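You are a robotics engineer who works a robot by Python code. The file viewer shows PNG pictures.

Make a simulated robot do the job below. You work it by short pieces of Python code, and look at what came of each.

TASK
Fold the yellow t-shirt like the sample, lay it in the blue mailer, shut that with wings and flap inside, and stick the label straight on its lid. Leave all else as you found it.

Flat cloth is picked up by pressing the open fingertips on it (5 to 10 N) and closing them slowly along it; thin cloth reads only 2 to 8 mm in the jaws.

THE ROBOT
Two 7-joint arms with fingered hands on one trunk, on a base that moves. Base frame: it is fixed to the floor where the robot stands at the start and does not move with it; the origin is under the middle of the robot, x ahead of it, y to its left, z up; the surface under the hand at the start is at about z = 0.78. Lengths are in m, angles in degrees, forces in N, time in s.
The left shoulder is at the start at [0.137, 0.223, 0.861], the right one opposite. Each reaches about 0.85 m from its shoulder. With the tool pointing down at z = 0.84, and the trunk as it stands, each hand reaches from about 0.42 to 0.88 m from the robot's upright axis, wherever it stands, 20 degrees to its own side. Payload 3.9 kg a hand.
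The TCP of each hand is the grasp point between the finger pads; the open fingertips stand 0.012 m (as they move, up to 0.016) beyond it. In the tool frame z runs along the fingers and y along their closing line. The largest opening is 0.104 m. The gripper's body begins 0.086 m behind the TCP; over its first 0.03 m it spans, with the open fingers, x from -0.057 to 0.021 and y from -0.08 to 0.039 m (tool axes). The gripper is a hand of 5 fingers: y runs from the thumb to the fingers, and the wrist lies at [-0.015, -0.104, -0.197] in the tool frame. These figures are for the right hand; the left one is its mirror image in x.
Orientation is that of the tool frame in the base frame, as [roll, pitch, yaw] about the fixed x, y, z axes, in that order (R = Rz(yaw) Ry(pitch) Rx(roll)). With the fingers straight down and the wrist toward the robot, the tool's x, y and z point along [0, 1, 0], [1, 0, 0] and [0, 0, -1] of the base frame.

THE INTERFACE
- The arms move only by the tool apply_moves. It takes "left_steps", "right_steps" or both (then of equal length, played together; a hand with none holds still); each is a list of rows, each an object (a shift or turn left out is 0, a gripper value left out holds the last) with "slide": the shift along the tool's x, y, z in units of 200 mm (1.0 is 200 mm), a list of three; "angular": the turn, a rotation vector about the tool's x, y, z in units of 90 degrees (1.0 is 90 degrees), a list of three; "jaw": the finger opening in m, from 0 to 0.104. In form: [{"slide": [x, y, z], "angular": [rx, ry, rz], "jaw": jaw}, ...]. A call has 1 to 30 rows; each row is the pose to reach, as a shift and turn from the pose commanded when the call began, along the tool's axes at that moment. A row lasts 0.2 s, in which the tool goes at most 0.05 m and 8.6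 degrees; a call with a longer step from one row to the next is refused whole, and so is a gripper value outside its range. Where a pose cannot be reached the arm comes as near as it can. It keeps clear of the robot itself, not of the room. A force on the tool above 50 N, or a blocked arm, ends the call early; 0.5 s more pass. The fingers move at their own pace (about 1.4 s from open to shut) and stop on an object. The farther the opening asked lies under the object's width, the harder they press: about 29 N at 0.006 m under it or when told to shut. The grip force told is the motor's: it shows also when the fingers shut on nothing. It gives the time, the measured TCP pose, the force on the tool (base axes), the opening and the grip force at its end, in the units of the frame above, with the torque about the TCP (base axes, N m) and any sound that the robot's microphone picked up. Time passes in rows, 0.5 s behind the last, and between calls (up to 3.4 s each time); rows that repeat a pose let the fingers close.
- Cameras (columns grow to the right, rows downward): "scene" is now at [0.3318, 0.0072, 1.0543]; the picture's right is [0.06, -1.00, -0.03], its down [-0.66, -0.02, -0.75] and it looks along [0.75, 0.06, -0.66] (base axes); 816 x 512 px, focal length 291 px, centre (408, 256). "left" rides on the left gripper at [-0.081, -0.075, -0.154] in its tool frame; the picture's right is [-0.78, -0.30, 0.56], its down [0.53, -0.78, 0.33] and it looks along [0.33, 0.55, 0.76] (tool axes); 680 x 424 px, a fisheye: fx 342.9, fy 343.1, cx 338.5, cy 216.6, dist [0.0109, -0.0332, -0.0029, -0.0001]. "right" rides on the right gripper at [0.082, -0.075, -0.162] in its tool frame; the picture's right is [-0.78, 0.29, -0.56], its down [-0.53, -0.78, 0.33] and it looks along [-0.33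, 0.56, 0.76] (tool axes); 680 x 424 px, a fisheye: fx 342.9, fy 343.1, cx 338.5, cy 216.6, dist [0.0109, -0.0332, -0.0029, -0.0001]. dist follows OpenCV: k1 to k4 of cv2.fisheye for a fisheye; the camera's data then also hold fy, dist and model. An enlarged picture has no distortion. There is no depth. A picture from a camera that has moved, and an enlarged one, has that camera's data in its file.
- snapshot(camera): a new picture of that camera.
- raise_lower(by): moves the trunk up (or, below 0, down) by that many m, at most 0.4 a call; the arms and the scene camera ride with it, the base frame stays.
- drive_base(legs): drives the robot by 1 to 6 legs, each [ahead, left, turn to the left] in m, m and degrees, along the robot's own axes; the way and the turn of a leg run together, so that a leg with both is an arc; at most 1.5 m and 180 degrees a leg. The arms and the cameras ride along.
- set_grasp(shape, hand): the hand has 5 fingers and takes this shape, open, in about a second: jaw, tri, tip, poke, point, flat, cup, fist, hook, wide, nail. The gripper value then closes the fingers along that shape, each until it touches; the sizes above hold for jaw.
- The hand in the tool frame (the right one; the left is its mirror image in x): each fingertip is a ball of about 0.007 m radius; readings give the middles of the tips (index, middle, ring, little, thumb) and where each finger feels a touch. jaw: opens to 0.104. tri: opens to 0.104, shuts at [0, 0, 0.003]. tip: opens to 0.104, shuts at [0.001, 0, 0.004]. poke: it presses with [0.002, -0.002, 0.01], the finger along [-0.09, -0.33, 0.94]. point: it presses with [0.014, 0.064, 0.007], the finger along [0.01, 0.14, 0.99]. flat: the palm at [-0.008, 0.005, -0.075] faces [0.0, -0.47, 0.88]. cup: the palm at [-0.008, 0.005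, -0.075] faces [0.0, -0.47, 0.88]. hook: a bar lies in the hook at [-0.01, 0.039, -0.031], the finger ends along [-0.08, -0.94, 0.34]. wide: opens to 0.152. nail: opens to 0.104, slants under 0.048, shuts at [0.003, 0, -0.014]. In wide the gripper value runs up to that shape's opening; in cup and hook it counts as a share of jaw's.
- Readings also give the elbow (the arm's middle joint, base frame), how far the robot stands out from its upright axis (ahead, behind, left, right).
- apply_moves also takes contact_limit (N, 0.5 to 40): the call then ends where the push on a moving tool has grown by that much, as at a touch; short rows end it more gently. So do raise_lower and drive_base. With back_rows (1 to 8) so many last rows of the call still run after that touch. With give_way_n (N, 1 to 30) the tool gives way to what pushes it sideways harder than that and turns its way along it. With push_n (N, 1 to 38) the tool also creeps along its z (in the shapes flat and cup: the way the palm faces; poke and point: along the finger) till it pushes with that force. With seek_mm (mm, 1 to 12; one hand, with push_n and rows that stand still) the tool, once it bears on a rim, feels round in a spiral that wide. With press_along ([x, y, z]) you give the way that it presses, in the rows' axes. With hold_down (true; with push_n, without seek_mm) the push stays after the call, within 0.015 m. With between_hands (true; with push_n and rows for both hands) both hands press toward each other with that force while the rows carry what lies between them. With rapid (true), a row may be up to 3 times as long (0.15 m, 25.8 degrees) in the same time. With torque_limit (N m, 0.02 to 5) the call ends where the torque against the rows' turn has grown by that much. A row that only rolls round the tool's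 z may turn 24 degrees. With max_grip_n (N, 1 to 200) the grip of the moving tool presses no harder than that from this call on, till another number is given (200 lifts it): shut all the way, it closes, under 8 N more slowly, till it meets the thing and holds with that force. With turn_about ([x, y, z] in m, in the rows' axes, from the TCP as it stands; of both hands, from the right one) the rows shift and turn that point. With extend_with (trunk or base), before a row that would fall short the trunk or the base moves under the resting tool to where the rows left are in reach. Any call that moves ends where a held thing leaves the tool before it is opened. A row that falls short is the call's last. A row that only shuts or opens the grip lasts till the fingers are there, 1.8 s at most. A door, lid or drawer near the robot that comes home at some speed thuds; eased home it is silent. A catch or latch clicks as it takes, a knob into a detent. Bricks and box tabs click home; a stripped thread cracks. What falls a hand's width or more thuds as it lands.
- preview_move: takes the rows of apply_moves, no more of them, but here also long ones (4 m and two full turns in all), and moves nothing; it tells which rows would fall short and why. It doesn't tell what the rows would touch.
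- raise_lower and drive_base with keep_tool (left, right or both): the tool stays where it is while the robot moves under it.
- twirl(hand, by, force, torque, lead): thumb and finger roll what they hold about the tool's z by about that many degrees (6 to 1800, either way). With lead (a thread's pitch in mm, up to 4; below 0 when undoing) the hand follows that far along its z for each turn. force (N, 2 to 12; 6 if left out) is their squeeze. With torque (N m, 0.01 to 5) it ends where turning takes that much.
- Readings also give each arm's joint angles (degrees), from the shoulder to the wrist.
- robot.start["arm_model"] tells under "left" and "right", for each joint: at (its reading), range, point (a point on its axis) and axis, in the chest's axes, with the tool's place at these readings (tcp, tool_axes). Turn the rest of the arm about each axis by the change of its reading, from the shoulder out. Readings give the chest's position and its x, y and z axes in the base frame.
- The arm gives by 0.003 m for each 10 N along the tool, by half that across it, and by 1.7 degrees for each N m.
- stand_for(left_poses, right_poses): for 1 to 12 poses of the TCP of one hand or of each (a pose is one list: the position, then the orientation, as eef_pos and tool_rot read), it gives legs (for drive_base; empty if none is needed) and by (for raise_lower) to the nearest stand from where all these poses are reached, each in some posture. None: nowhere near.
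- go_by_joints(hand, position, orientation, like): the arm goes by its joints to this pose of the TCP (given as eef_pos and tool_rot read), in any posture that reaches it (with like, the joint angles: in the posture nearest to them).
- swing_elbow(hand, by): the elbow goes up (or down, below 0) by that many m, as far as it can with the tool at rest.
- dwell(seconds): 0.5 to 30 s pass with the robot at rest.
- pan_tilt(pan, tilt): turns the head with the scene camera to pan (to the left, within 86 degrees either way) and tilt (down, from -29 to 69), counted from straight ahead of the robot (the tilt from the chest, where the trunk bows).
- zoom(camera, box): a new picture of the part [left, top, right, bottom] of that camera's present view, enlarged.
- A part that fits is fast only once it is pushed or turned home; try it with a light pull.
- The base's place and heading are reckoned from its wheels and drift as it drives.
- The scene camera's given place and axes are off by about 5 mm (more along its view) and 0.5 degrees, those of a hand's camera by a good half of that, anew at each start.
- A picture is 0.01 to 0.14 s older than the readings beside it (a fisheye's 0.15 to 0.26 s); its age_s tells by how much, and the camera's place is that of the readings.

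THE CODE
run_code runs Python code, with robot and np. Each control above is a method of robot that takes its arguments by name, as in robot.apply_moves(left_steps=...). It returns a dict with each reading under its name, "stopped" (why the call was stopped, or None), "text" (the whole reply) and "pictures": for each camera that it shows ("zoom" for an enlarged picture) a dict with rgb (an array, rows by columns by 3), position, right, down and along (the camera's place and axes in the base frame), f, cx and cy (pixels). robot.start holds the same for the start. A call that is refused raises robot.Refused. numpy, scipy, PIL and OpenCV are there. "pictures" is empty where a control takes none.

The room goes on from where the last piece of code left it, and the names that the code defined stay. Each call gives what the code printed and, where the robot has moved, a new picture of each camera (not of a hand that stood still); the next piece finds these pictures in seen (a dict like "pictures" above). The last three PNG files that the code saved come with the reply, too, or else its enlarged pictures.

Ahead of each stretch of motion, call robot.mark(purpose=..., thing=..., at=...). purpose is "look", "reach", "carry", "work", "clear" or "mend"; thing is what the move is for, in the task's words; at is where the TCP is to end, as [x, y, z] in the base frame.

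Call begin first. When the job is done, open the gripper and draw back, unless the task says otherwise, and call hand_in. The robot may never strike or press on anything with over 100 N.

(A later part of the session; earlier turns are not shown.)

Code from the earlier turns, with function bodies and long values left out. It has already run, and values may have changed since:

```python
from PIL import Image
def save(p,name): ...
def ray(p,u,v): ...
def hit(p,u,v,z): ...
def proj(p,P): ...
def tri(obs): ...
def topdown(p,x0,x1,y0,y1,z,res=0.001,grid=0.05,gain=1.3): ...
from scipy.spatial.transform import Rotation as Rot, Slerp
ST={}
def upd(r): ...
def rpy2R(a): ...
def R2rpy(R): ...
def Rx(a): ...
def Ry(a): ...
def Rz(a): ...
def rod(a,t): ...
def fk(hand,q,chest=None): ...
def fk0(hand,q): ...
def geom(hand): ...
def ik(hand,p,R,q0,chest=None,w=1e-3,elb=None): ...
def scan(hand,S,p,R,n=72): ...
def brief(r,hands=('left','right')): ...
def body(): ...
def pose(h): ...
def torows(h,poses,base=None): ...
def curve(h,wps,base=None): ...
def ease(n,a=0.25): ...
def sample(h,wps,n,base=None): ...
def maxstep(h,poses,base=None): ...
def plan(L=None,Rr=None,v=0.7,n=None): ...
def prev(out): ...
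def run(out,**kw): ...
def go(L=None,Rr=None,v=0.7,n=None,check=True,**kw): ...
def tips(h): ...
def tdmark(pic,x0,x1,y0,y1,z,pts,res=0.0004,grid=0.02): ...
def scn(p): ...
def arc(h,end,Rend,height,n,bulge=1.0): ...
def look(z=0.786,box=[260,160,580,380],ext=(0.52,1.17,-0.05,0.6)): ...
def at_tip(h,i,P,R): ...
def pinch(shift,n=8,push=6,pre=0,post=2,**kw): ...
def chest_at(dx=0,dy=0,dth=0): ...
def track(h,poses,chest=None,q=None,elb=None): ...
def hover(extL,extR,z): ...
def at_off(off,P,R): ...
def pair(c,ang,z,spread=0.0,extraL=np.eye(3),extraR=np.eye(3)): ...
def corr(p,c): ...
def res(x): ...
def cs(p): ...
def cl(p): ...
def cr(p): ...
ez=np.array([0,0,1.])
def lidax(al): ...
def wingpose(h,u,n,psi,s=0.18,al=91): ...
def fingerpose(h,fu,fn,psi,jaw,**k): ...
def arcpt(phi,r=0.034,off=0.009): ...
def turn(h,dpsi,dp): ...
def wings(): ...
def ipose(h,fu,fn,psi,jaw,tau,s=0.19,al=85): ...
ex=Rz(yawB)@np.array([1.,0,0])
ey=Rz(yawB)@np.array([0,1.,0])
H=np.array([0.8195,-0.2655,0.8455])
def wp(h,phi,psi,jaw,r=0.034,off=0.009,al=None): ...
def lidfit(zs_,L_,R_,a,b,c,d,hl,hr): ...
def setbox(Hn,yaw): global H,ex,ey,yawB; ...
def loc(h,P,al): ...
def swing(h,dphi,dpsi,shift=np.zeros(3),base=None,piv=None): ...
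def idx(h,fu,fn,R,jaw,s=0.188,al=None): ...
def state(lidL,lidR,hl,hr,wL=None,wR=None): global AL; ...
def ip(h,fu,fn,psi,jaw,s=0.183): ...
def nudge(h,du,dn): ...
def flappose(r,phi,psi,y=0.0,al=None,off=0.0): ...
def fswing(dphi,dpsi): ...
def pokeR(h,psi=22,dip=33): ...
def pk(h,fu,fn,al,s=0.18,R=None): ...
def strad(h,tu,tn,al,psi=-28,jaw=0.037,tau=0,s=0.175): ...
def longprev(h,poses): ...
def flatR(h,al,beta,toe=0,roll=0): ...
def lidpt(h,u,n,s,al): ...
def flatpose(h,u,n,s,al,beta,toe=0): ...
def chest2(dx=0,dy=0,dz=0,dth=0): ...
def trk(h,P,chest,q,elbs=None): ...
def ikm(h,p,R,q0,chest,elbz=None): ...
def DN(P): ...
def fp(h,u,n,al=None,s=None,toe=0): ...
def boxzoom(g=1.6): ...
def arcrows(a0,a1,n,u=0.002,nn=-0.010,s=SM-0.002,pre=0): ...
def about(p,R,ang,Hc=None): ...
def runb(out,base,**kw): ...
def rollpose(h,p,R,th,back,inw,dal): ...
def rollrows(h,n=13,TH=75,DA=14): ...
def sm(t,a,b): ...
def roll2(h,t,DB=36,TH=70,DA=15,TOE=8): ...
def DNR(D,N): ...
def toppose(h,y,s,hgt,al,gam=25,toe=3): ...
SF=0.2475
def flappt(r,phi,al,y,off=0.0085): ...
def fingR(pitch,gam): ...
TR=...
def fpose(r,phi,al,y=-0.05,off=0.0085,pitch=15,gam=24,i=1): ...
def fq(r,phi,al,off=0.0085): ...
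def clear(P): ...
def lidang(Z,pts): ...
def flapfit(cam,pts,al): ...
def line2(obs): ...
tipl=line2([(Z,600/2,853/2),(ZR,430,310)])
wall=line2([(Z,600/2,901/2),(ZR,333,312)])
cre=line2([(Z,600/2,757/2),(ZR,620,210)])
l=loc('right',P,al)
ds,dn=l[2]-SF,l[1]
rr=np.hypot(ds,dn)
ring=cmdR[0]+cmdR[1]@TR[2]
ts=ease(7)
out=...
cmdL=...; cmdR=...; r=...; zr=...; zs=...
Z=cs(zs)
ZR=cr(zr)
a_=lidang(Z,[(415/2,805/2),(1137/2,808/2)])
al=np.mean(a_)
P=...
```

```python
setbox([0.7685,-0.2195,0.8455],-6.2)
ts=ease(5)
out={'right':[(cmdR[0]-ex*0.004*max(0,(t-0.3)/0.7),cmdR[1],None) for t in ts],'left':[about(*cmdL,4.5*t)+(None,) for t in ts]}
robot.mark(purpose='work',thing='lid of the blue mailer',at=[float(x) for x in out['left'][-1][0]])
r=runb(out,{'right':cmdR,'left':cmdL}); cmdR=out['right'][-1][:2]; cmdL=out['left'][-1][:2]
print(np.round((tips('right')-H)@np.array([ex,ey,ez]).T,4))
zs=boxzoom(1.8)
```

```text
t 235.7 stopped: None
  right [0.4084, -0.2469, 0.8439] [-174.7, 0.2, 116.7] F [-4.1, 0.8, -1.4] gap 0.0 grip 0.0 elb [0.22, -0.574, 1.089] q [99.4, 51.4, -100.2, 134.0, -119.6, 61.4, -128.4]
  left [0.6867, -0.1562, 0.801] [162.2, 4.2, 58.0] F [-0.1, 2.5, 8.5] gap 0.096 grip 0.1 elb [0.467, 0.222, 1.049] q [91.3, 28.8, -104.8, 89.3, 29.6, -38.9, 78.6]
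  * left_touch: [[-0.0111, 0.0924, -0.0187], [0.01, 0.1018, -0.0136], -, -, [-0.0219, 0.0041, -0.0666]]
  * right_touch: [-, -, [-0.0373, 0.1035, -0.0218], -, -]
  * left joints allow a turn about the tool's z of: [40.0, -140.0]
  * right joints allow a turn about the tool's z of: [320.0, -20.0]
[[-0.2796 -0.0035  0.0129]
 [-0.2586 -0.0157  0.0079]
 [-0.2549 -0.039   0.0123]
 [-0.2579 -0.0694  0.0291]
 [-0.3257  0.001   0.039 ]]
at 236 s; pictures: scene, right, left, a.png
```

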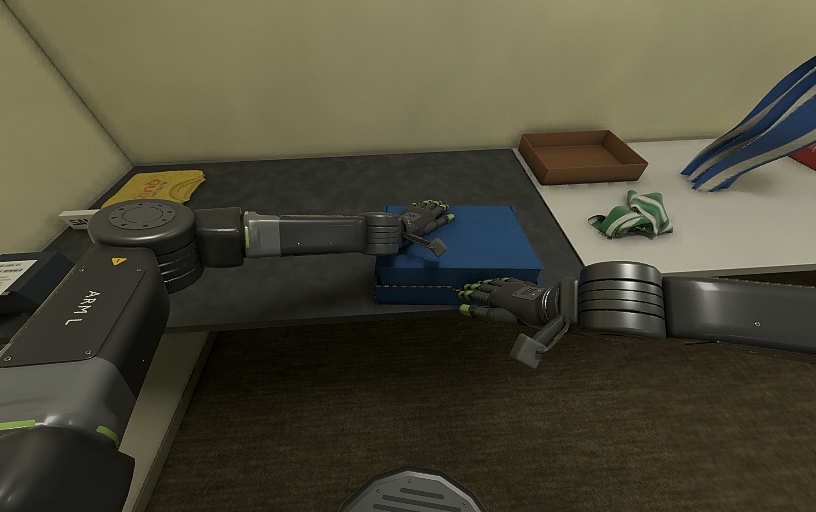

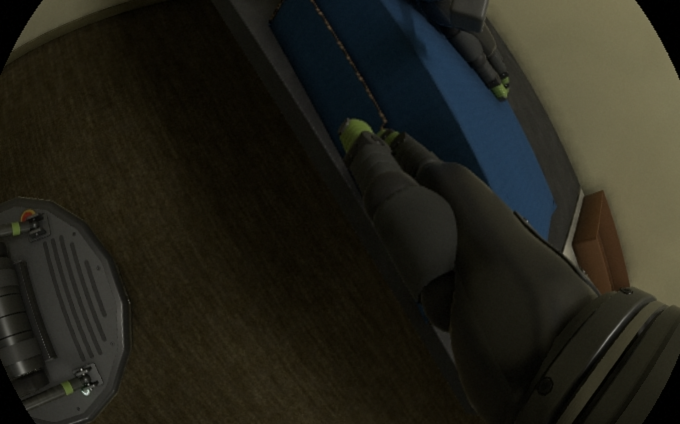

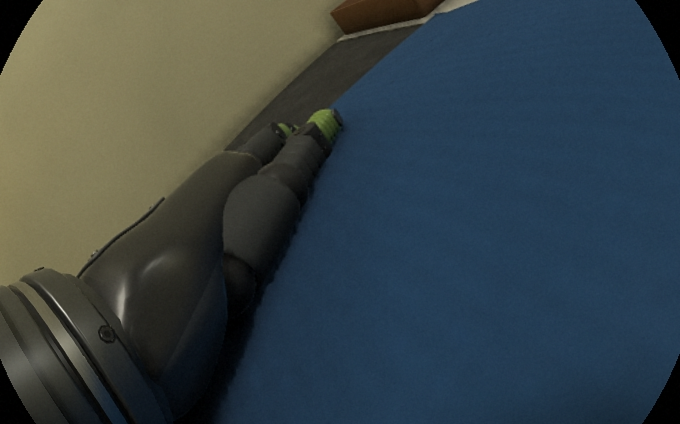

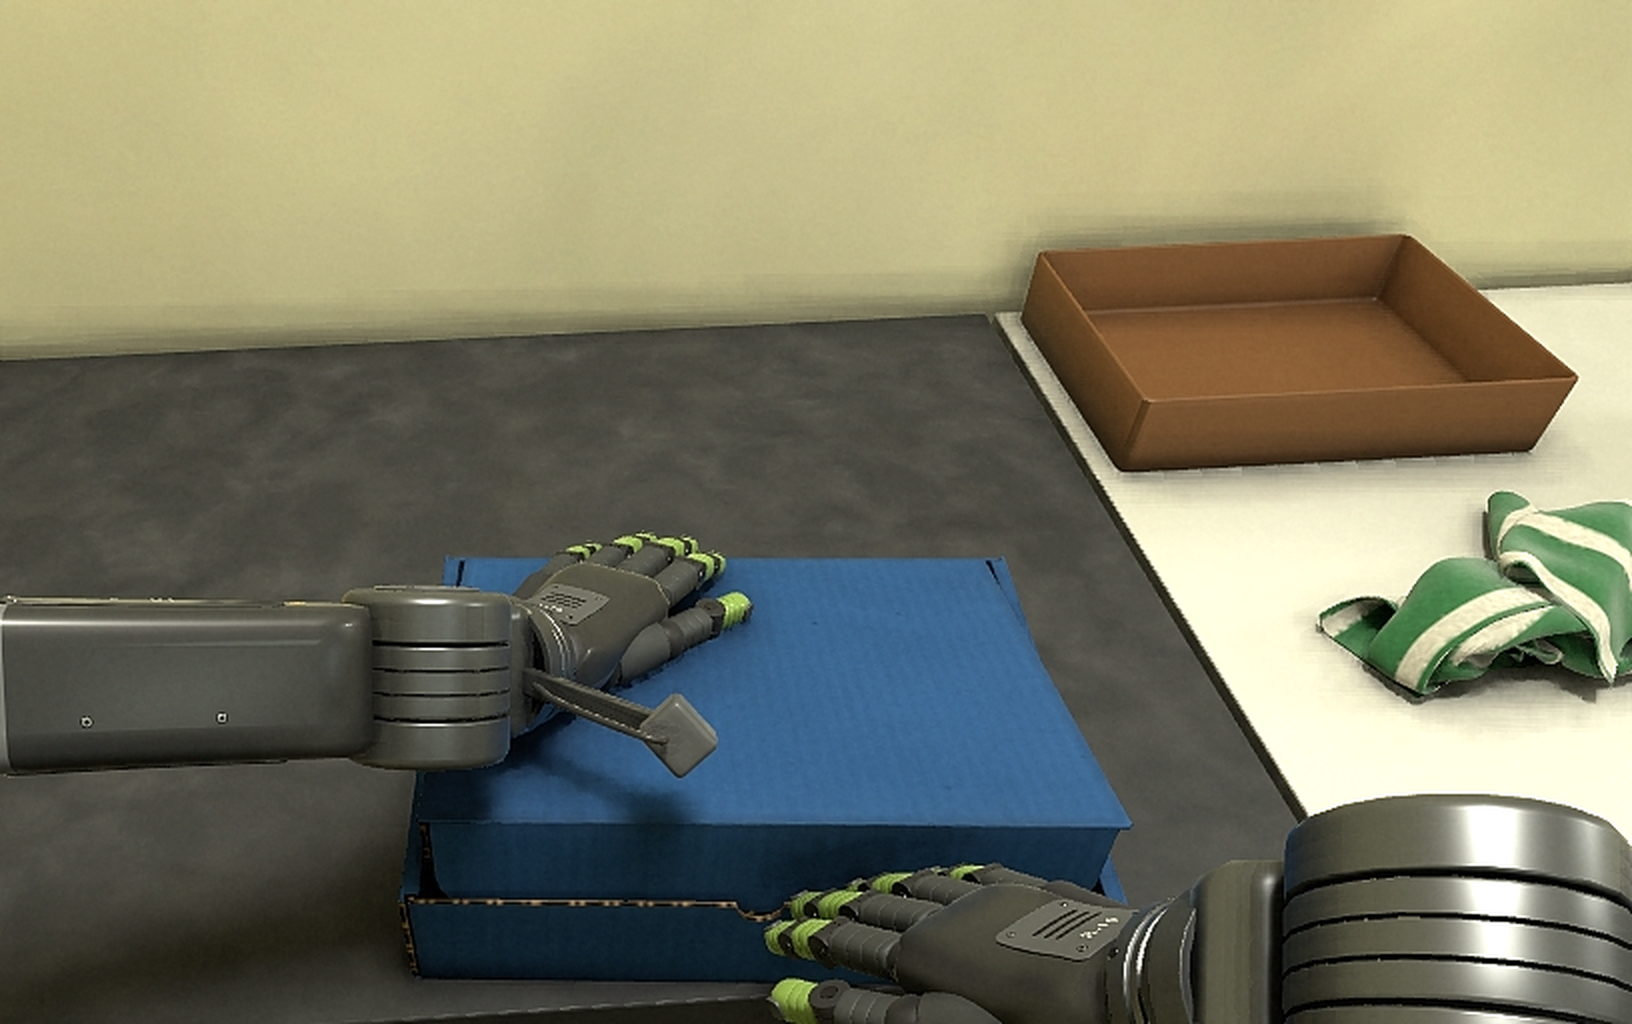

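```python
n=12; ts=ease(n)
WRr=[(cmdR[0]-ex*0.014+ez*0.001,cmdR[1],None),(cmdR[0]-ex*0.020-ez*0.012,cmdR[1],None),(cmdR[0]-ex*0.014-ez*0.034,cmdR[1],None)]
rr_=sample('right',WRr,7,base=cmdR); rr_+= [rr_[-1]]*(n+1-7)
out={'right':rr_,'left':[cmdL+(None,)]+[about(*cmdL,12.5*t)+(None,) for t in ts]}
r=prev(out)
if 'every row is in reach' in r['text']:
    robot.mark(purpose='work',thing='lid of the blue mailer',at=[float(x) for x in out['left'][-1][0]])
    r=runb(out,{'right':cmdR,'left':cmdL},contact_limit=18); cmdR=out['right'][-1][:2]; cmdL=out['left'][-1][:2]
    print(np.round((tips('right')-H)@np.array([ex,ey,ez]).T,4)); print(np.round((tips('left')-H)@np.array([ex,ey,ez]).T,4))
    zs=boxzoom(1.8)
```

```text
preview: every row is in reach
left fingertips at the last pose, as now bent (base frame): [[0.753, -0.204, 0.832], [0.774, -0.191, 0.833], [0.778, -0.168, 0.836], [0.769, -0.136, 0.837], [0.698, -0.206, 0.833]]
right fingertips at the last pose, as now bent (base frame): [[0.481, -0.192, 0.829], [0.5, -0.207, 0.824], [0.502, -0.231, 0.828], [0.494, -0.26, 0.843], [0.435, -0.183, 0.855]]
t 239.5 stopped: None
  right [0.3967, -0.246, 0.8119] [-175.2, 0.3, 116.4] F [0.0, -0.2, 0.1] gap 0.0 grip 0.1 elb [0.217, -0.576, 1.068] q [94.2, 52.0, -102.2, 135.6, -128.2, 60.6, -125.0]
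  left [0.6976, -0.1579, 0.7825] [151.2, -1.0, 57.7] F [-1.1, -0.6, 12.0] gap 0.096 grip 0.2 elb [0.458, 0.227, 1.001] q [81.7, 29.3, -100.2, 89.6, 2.9, -41.4, 88.3]
  * left_touch: [[-0.0117, 0.0928, -0.0186], -, -, -, [-0.0217, 0.003, -0.067]]
  * left joints allow a turn about the tool's z of: [330.0, -160.0]
  * right joints allow a turn about the tool's z of: [320.0, -30.0]
[[-0.2911 -0.0044 -0.0182]
 [-0.2702 -0.0166 -0.0232]
 [-0.2684 -0.0419 -0.0213]
 [-0.2699 -0.0704 -0.0022]
 [-0.3374  0.0004  0.0074]]
[[-0.0185  0.0096  0.0044]
 [ 0.0017  0.0261  0.0054]
 [ 0.0036  0.0498  0.0063]
 [-0.0096  0.0802  0.006 ]
 [-0.0728  0.0026  0.0047]]
at 239 s; pictures: scene, right, left, a.png
```

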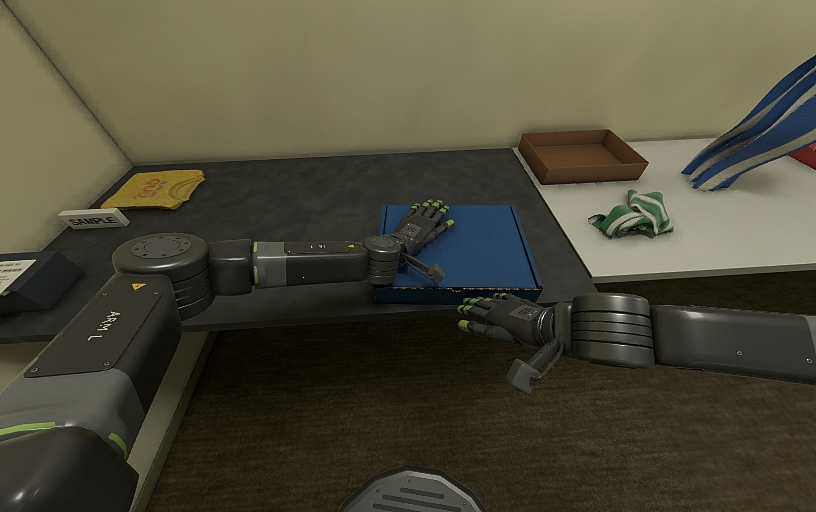

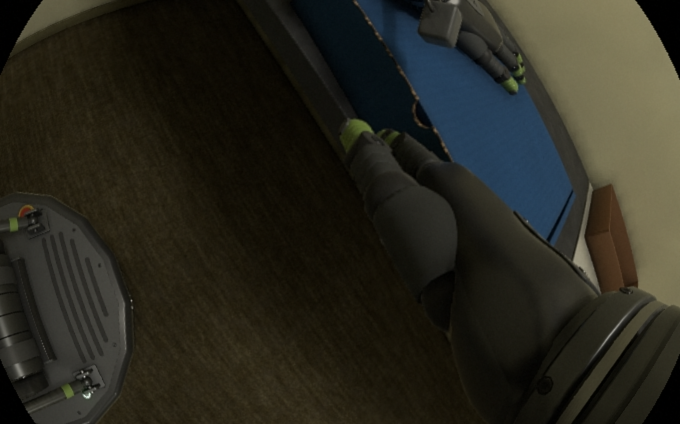

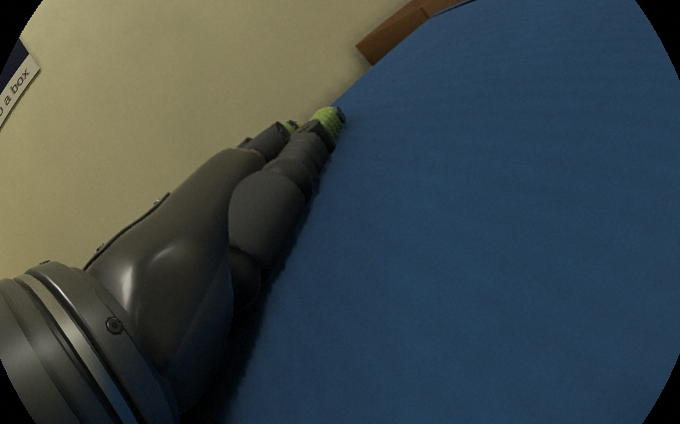

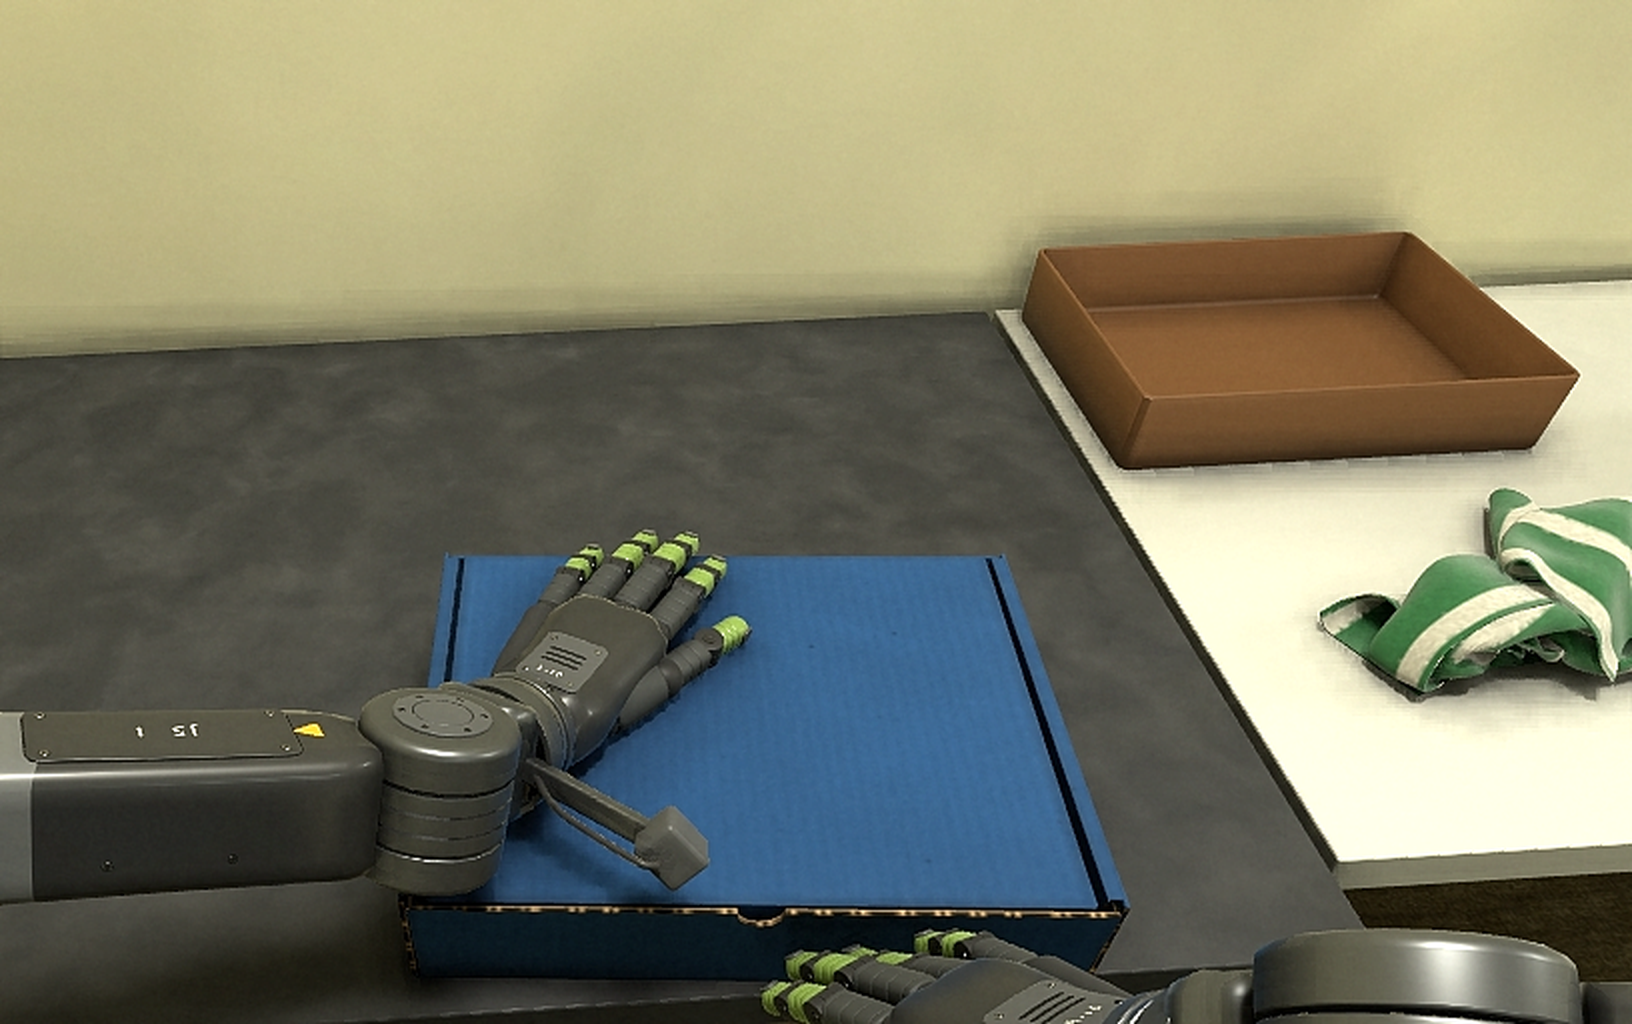

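```python
Z=cs(zs)
C4=[hit(Z,u/2,v/2,0.8455) for u,v in((398,898),(1129,908),(1003,555),(446,553))]; print(np.round(C4,4))
cen=np.mean(C4,0); yw=np.degrees(np.arctan2(-(C4[0]-C4[1]+C4[3]-C4[2])[0],(C4[0]-C4[1]+C4[3]-C4[2])[1])); print(cen,yw)
shift=np.array([0.060,-0.040,0]); dyaw=3.5
def mv(p,R,t):
    Q=Rz(dyaw*t); return (cen+Q@(p-cen)+shift*t,Q@R,None)
pl=cmdL[0]+ez*0.005; pr=cmdR[0]+ex*0.011
ts=ease(9)
out={'left':[(cmdL[0]+ez*0.0025,cmdL[1],None),(pl,cmdL[1],None)]+[mv(pl,cmdL[1],t) for t in ts],
     'right':[(cmdR[0]+ex*0.005,cmdR[1],None),(pr,cmdR[1],None)]+[mv(pr,cmdR[1],t) for t in ts]}
r=prev(out)
if 'every row is in reach' in r['text']:
    robot.mark(purpose='mend',thing='blue mailer',at=[float(x) for x in out['left'][-1][0]])
    r=runb(out,{'right':cmdR,'left':cmdL}); cmdR=out['right'][-1][:2]; cmdL=out['left'][-1][:2]
    zs=boxzoom(1.8)
```

```text
[[ 0.5354 -0.0258  0.8455]
 [ 0.4998 -0.3518  0.8455]
 [ 0.7539 -0.378   0.8455]
 [ 0.7894 -0.0525  0.8455]]
[ 0.6446 -0.202   0.8455] -6.222537232007635
preview: every row is in reach
left fingertips at the last pose, as now bent (base frame): [[0.815, -0.238, 0.838], [0.835, -0.223, 0.84], [0.838, -0.2, 0.841], [0.827, -0.169, 0.842], [0.76, -0.243, 0.838]]
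right fingertips at the last pose, as now bent (base frame): [[0.549, -0.242, 0.826], [0.57, -0.255, 0.821], [0.57, -0.28, 0.822], [0.567, -0.309, 0.84], [0.503, -0.236, 0.852]]
t 242.1 stopped: None
  left [0.7542, -0.1945, 0.7829] [151.6, -1.5, 60.8] F [-1.1, 0.2, 5.2] gap 0.096 grip 0.0 elb [0.468, 0.164, 1.004] q [83.1, 18.3, -100.1, 71.0, 8.9, -36.6, 85.7]
  right [0.4706, -0.3017, 0.8116] [-175.3, 0.1, 120.2] F [-1.2, 0.5, 0.4] gap 0.0 grip 0.0 elb [0.207, -0.581, 1.08] q [97.4, 54.0, -103.2, 118.4, -112.1, 49.5, -150.2]
  * left_touch: [-, -, -, -, [-0.0243, 0.0042, -0.0658]]
  * right_touch: [-, -, [-0.0372, 0.1062, -0.0249], -, -]
  * left joints allow a turn about the tool's z of: [90.0, -100.0]
  * right joints allow a turn about the tool's z of: [340.0, -10.0]
at 242 s; pictures: scene, right, left, a.png
```

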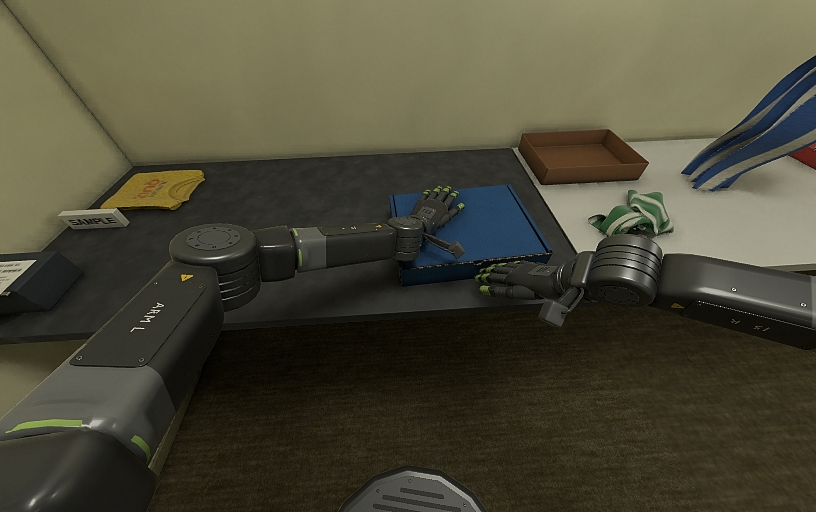

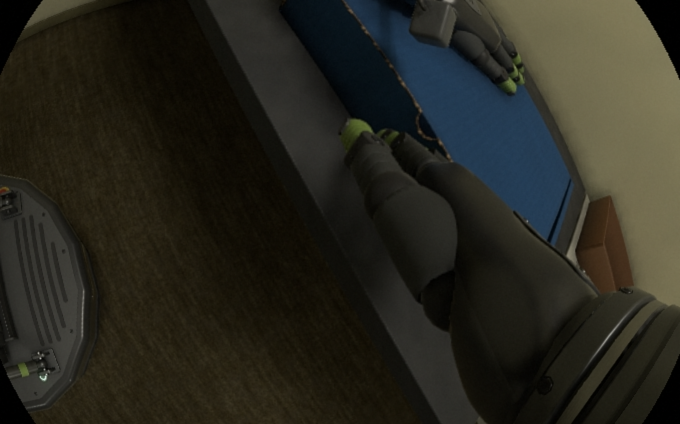

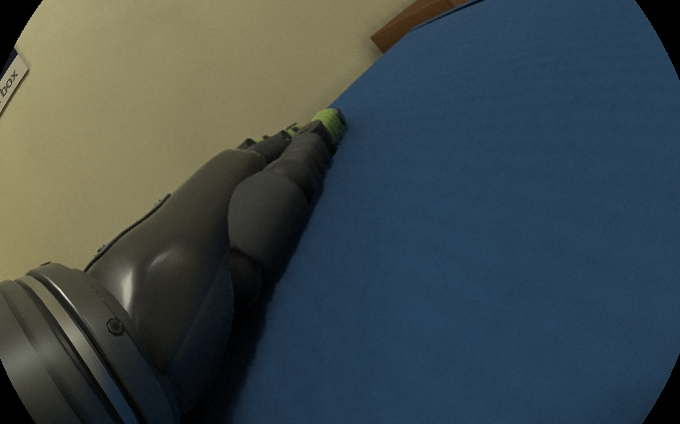

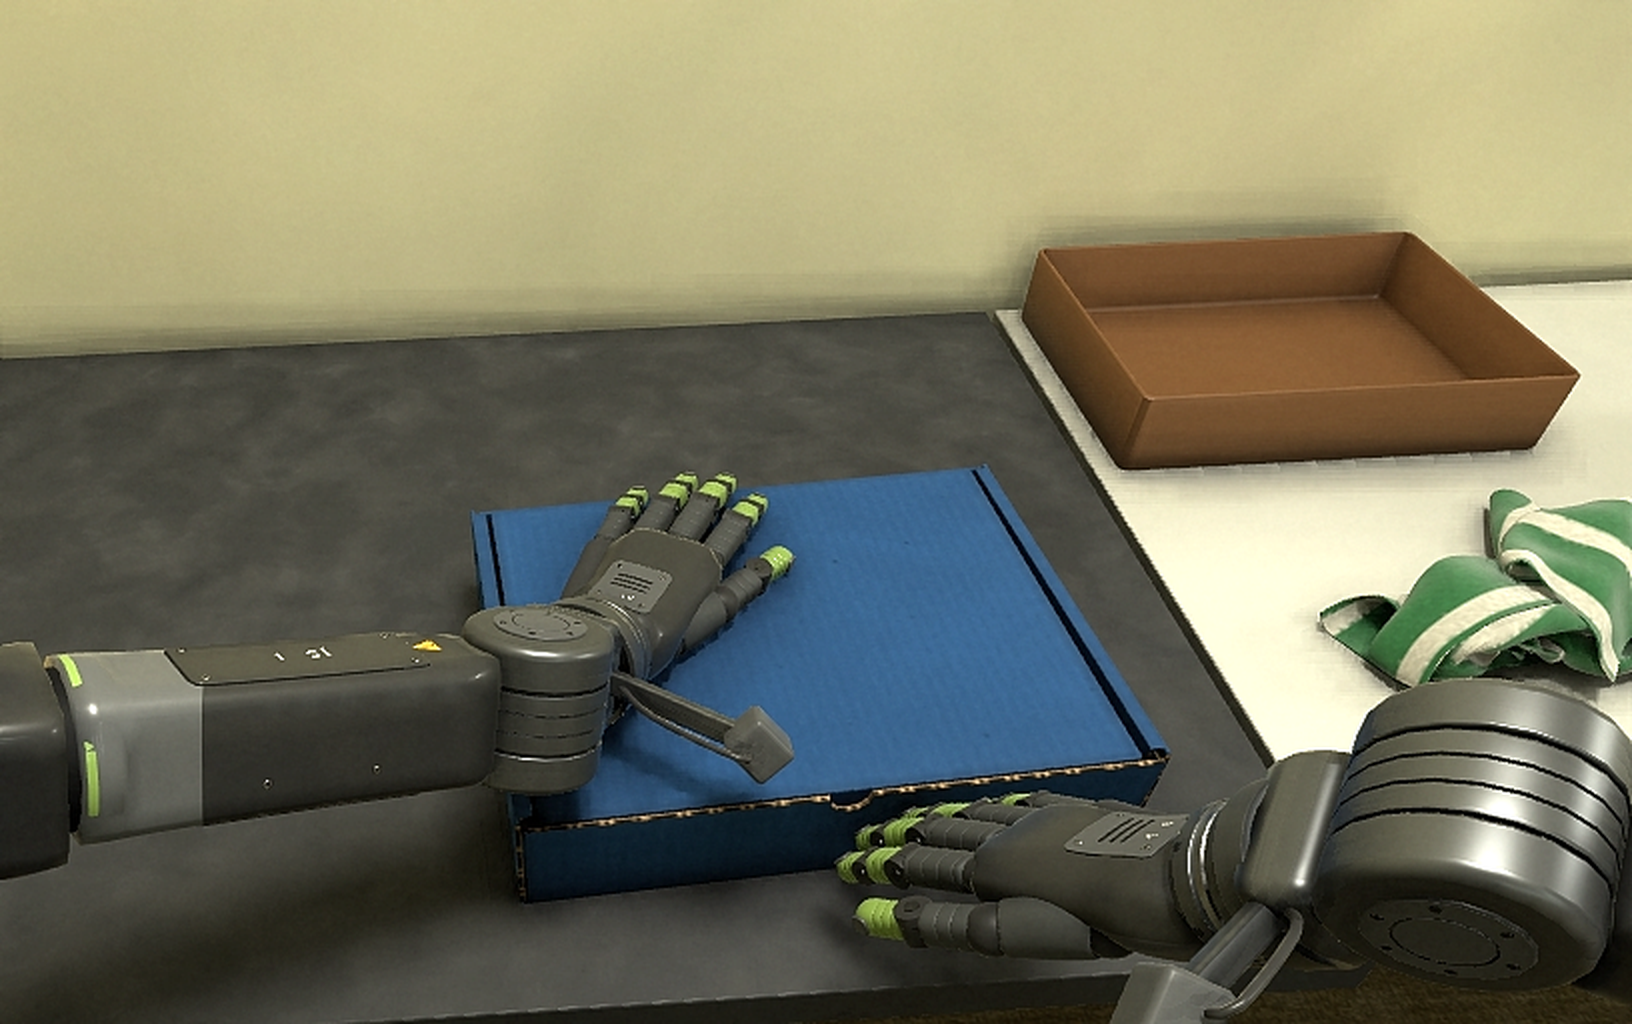

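```python
Z=cs(zs)
C4=[hit(Z,u/2,v/2,0.8455) for u,v in((514,829),(1168,757),(987,465),(472,512))]; print(np.round(C4,4))
cen=np.mean(C4,0); yw=np.degrees(np.arctan2(-(C4[0]-C4[1]+C4[3]-C4[2])[0],(C4[0]-C4[1]+C4[3]-C4[2])[1])); print(cen,yw)
robot.mark(purpose='look',thing='label',at=[float(x) for x in pose('left')[0]])
r=robot.pan_tilt(pan=35,tilt=36); upd(r)
S=robot.snapshot(camera='scene')['pictures']['scene']; save(S,'b.png')
u,v=proj(cs(S),np.array([0.63,0.72,0.825])); print(u,v)
zlab=robot.zoom(camera='scene', box=[int(u-68),int(v-43),int(u+68),int(v+43)])['pictures']['zoom']; Image.fromarray(np.asarray(zlab['rgb'])).point(lambda v:min(255,int(v*1.5))).resize((1632,1024),Image.LANCZOS).save('a.png')
```

```text
[[ 0.5725 -0.0812  0.8455]
 [ 0.5886 -0.4072  0.8455]
 [ 0.846  -0.398   0.8455]
 [ 0.83   -0.0697  0.8455]]
[ 0.7093 -0.239   0.8455] 2.8147873153353618
241.6189276502391 227.1303632781624
at 243 s; pictures: scene, left, b.png, a.png
```

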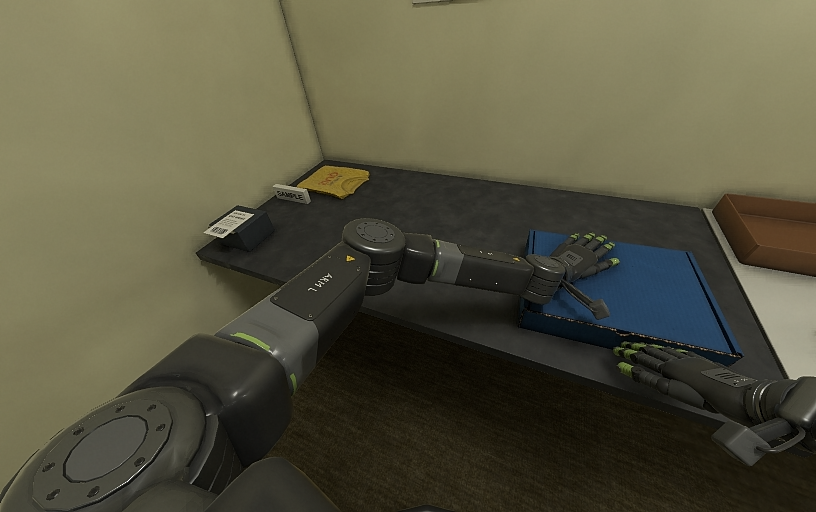

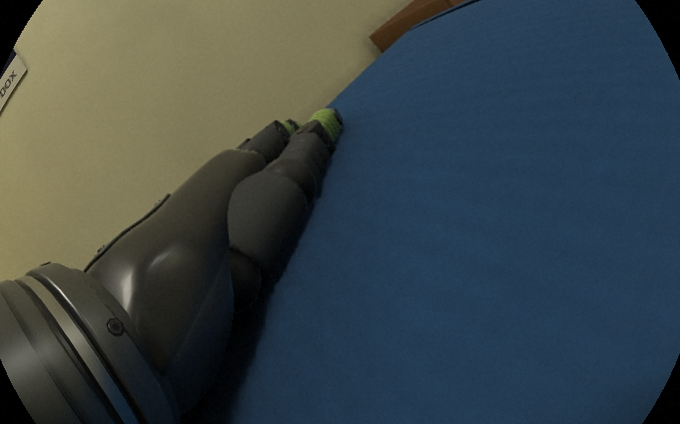

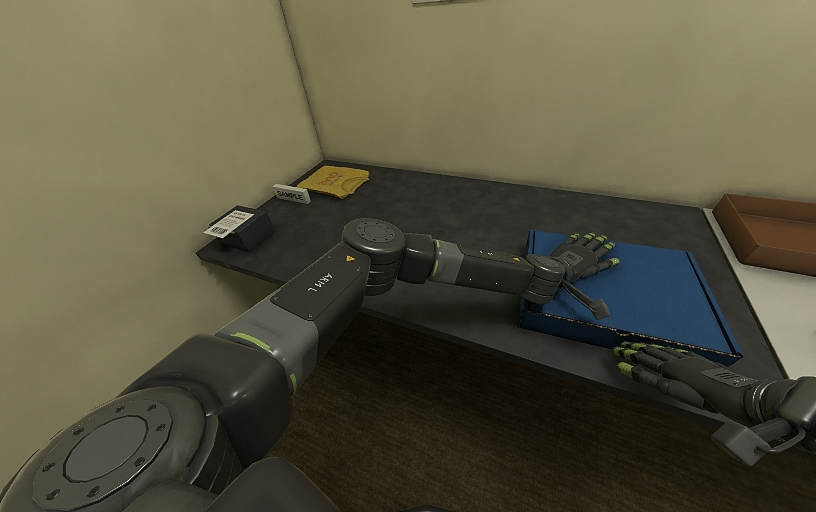

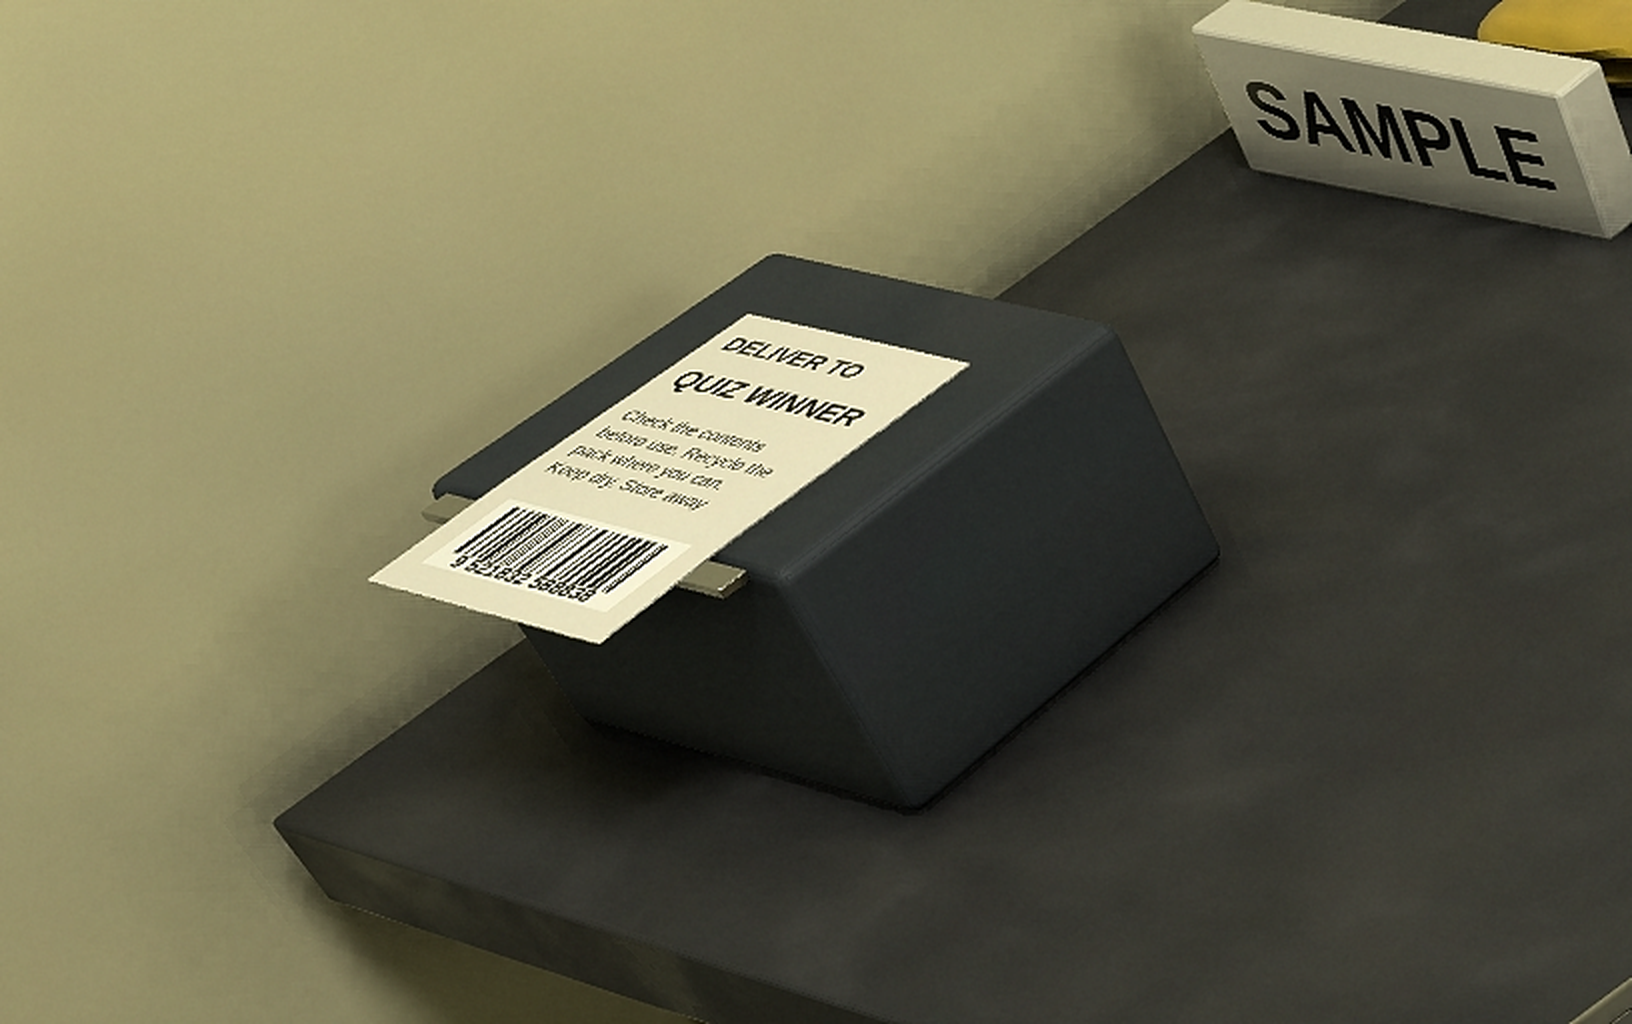

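```python
ZL=cs(zlab)
b1=hit(ZL,915/2,812/2,0.781); b2=hit(ZL,1220/2,556/2,0.781); b3=hit(ZL,585/2,720/2,0.781); tc=hit(ZL,274/2,823/2,0.781)
print('block base',b1,b2,b3,'table corner',tc)
for z in np.arange(0.83,0.871,0.01): print(round(z,3),hit(ZL,787/2,580/2,z),hit(ZL,1110/2,328/2,z))
zt=0.85
for zt in(0.845,0.855):
    LC=np.array([hit(ZL,u/2,v/2,zt) for u,v in((369,580),(601,644),(970,363),(749,314))]); print(zt,np.round(LC,4),np.linalg.norm(LC[0]-LC[1]),np.linalg.norm(LC[1]-LC[2]),np.linalg.norm(LC[2]-LC[3]),np.linalg.norm(LC[3]-LC[0]))
    print('bar',hit(ZL,722/2,590/2,zt-0.002),hit(ZL,745/2,568/2,zt-0.002),hit(ZL,424/2,512/2,zt-0.002))
```

```text
block base [0.581 0.666 0.781] [0.6886 0.6648 0.781 ] [0.5817 0.7806 0.781 ] table corner [0.5257 0.8261 0.781 ]
0.83 [0.6014 0.6992 0.83  ] [0.7139 0.7008 0.83  ]
0.84 [0.5927 0.6836 0.84  ] [0.7028 0.6852 0.84  ]
0.85 [0.584 0.668 0.85 ] [0.6918 0.6696 0.85  ]
0.86 [0.5753 0.6524 0.86  ] [0.6807 0.654  0.86  ]
0.87 [0.5665 0.6369 0.87  ] [0.6696 0.6384 0.87  ]
0.845 [[0.5568 0.7793 0.845 ]
 [0.5558 0.7003 0.845 ]
 [0.6737 0.7022 0.845 ]
 [0.6745 0.7803 0.845 ]] 0.0789792809220024 0.11798634760084294 0.07807872321617527 0.11769482000510754
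bar [0.5822 0.6916 0.843 ] [0.5906 0.6931 0.843 ] [0.5833 0.794  0.843 ]
0.855 [[0.5488 0.7615 0.855 ]
 [0.5478 0.6842 0.855 ]
 [0.6632 0.6861 0.855 ]
 [0.6639 0.7625 0.855 ]] 0.07726683424355964 0.11542814085735291 0.07638580263412242 0.1151429342290555
bar [0.5737 0.6758 0.853 ] [0.5819 0.6772 0.853 ] [0.5748 0.776  0.853 ]
at 243 s; pictures: none, as the robot has not moved
```

```python
def pinR(tilt,head):
    t=np.radians(tilt); f=Rz(head)@np.array([1.,0,0]); z=f*np.cos(t)-ez*np.sin(t); y=f*np.sin(t)+ez*np.cos(t); return np.array([np.cross(y,z),y,z]).T
def chestw(x,y,th,dz=0):
    b=ST['robot x, y, heading']; return chest2(x-b[0],y-b[1],dz,th-b[2])
for st in((0.06,0.20,0,0),(0.06,0.2,0,-0.12),(0.03,0.24,10,0)):
    ch=chestw(*st); print(st)
    for seed in([40,60,-40,90,90,50,90],[60,50,-70,90,140,50,40],[30,50,-30,90,-60,-40,160]):
        for P in([0.51,0.725,0.86],[0.563,0.73,0.851]):
            q,ep,er,pts=ikm('left',np.array(P),pinR(10,5),seed,ch); seed=q
        print('   %.3f %.1f'%(ep,er),np.round(q),np.round(pts[3],2),np.round(pts[5],2))
for st in((0.1,-0.3,0,0),(0.1,-0.3,0,-0.12),(0.1,-0.22,-12,0)):
    ch=chestw(*st); print('place',st)
    for seed in([40,60,-40,90,90,50,90],[60,50,-70,90,140,50,40],[30,50,-30,90,-60,-40,160],[80,30,-100,90,0,-40,90]):
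        q,ep,er,pts=ikm('left',np.array([0.665,-0.24,0.885]),pinR(22,8),seed,ch)
        print('   %.3f %.1f'%(ep,er),np.round(q),np.round(pts[3],2),np.round(pts[5],2))
    R=fingR(55,35); q,ep,er,pts=ikm('right',np.array([0.755,-0.24,0.86])-R@TR[1],R,ST['right_joint angles'],ch); print('  R %.3f %.1f'%(ep,er),np.round(q),np.round(pts[3],2),np.round(pts[5],2))
```

```text
(0.06, 0.2, 0, 0)
   0.000 0.0 [  1.  71. -30.  85.  81.  64. -10.] [0.11 0.73 0.97] [0.35 0.73 0.78]
   0.000 0.0 [ 13.  75. -48.  85.  87.  70. -10.] [0.13 0.74 0.99] [0.35 0.73 0.78]
   0.000 0.0 [ 12.  75. -47.  85. -93. -69. 170.] [0.13 0.74 0.99] [0.35 0.73 0.78]
(0.06, 0.2, 0, -0.12)
   0.000 0.0 [ 38.  93. -68. 102. 100.  66. -14.] [0.11 0.75 0.97] [0.35 0.73 0.78]
   0.000 0.0 [ 43.  93. -73. 102. 100.  66. -14.] [0.11 0.75 0.97] [0.35 0.73 0.78]
   0.000 0.0 [-29.  72.  17. 102. -95. -45. 165.] [0.06 0.74 0.88] [0.35 0.73 0.78]
(0.03, 0.24, 10, 0)
   0.000 0.0 [ 24.  52. -37.  80.  67.  46. -12.] [0.07 0.73 0.89] [0.35 0.73 0.78]
   0.000 0.0 [ 36.  58. -58.  80.  80.  55. -16.] [0.08 0.75 0.93] [0.35 0.73 0.78]
   0.000 0.0 [ 45.  61. -73.  81. -93. -61. 163.] [0.1  0.76 0.95] [0.35 0.73 0.78]
place (0.1, -0.3, 0, 0)
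   0.000 0.0 [  31.   15.  -55.  105.  110.   65. -101.] [ 0.28 -0.01  0.8 ] [ 0.44 -0.26  0.86]
   0.000 0.0 [  34.   17.  -58.  105.  112.   68. -100.] [0.3 0.  0.8] [ 0.44 -0.26  0.86]
   0.000 0.0 [ 30.  14. -54. 105. -71. -64.  79.] [ 0.28 -0.01  0.79] [ 0.44 -0.26  0.86]
   0.000 0.0 [ 38.  19. -63. 105. -66. -73.  83.] [0.31 0.01 0.82] [ 0.44 -0.26  0.86]
  R 0.000 0.0 [ 103.    5.  -95.   59.  -87.   80. -154.] [ 0.47 -0.53  1.12] [ 0.66 -0.29  1.11]
place (0.1, -0.3, 0, -0.12)
   0.000 0.0 [  45.   15.  -54.  117.  128.   74. -119.] [ 0.35 -0.01  0.72] [ 0.44 -0.26  0.86]
   0.000 0.0 [  46.   15.  -55.  117.  128.   75. -118.] [ 0.35 -0.    0.72] [ 0.44 -0.26  0.86]
   0.000 0.0 [ 42.  13. -51. 117. -54. -71.  59.] [ 0.34 -0.02  0.71] [ 0.44 -0.26  0.86]
   0.000 0.0 [ 50.  18. -60. 117. -50. -80.  66.] [0.37 0.01 0.74] [ 0.44 -0.26  0.86]
  R 0.000 0.0 [ 115.    2.  -93.   51.  -78.   90. -159.] [ 0.46 -0.51  1.06] [ 0.66 -0.29  1.11]
place (0.1, -0.22, -12, 0)
   0.000 0.0 [  27.   10.  -49.  104.  103.   70. -105.] [0.32 0.01 0.78] [ 0.44 -0.26  0.86]
   0.000 0.0 [  29.   12.  -52.  104.  105.   73. -104.] [0.33 0.01 0.79] [ 0.44 -0.26  0.86]
   0.000 0.0 [ 27.  10. -49. 104. -77. -70.  75.] [0.32 0.01 0.78] [ 0.44 -0.26  0.86]
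   0.000 0.0 [ 31.  14. -55. 104. -73. -76.  77.] [0.34 0.02 0.79] [ 0.44 -0.26  0.86]
  R 0.000 0.0 [ 102.   -3.  -92.   51.  -87.   81. -168.] [ 0.42 -0.48  1.11] [ 0.66 -0.29  1.11]
at 243 s; pictures: none, as the robot has not moved
```

```python
setbox(np.r_[((C4[2]+C4[3])/2)[:2],0.8455],yw)
pl,Rl=cmdL; pr,Rr_=cmdR
RL1=Rot.from_rotvec(-ey*np.radians(8)).as_matrix()@Rl
WL=[(pl+ez*0.035+np.array([-0.005,0.005,0]),Rl,None),(pl+np.array([-0.10,0.13,0.14]),RL1,None)]
RR1=Rz(-15)@fingR(50,35)
WR=[(pr+np.array([-0.02,0,0.03]),Rr_,None),(np.array([0.50,-0.33,0.96]),Rr_,None),(np.array([0.57,-0.36,1.0]),RR1,None)]
out=plan(WL,WR,v=0.75); r=prev(out)
for p_,R_,_ in out['right']: print(np.round(((TR@R_.T+p_-H)@np.array([ex,ey,ez]).T)[1:3],3).tolist())
if 'every row is in reach' in r['text']:
    robot.mark(purpose='clear',thing='blue mailer',at=[float(x) for x in WL[-1][0]])
    r=runb(out,{'right':cmdR,'left':cmdL})
```

```text
preview: every row is in reach
left fingertips at the last pose, as now bent (base frame): [[0.704, -0.109, 0.992], [0.724, -0.094, 0.996], [0.727, -0.071, 0.997], [0.715, -0.04, 0.997], [0.651, -0.114, 0.984]]
right fingertips at the last pose, as now bent (base frame): [[0.656, -0.311, 0.986], [0.672, -0.329, 0.979], [0.674, -0.352, 0.986], [0.669, -0.378, 1.006], [0.62, -0.295, 1.022]]
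[[-0.279, -0.01, -0.014], [-0.275, -0.032, -0.008]]
[[-0.289, -0.009, 0.007], [-0.286, -0.031, 0.013]]
[[-0.284, -0.012, 0.039], [-0.281, -0.035, 0.045]]
[[-0.272, -0.021, 0.073], [-0.269, -0.043, 0.079]]
[[-0.256, -0.031, 0.104], [-0.253, -0.054, 0.11]]
[[-0.24, -0.041, 0.125], [-0.237, -0.064, 0.131]]
[[-0.22, -0.055, 0.132], [-0.217, -0.077, 0.138]]
[[-0.197, -0.07, 0.135], [-0.195, -0.092, 0.142]]
[[-0.179, -0.081, 0.134], [-0.177, -0.104, 0.142]]
[[-0.171, -0.087, 0.133], [-0.169, -0.109, 0.141]]
t 245.9 stopped: None
  left [0.6564, -0.0628, 0.9202] [144.7, -5.7, 61.4] F [-0.3, -1.0, -0.4] gap 0.0 grip 0.1 elb [0.423, 0.33, 1.077] q [96.7, 49.5, -101.0, 119.5, 8.6, -54.8, 83.6]
  right [0.5697, -0.3603, 1.0005] [-157.9, 0.1, 112.3] F [-0.2, 0.1, -0.2] gap 0.0 grip 0.0 elb [0.295, -0.511, 1.127] q [105.5, 33.9, -77.0, 75.6, -90.0, 93.8, -172.0]
  * left joints allow a turn about the tool's z of: [60.0, -110.0]
  * right joints allow a turn about the tool's z of: [120.0, 0.0]
at 246 s; pictures: scene, right, left
```

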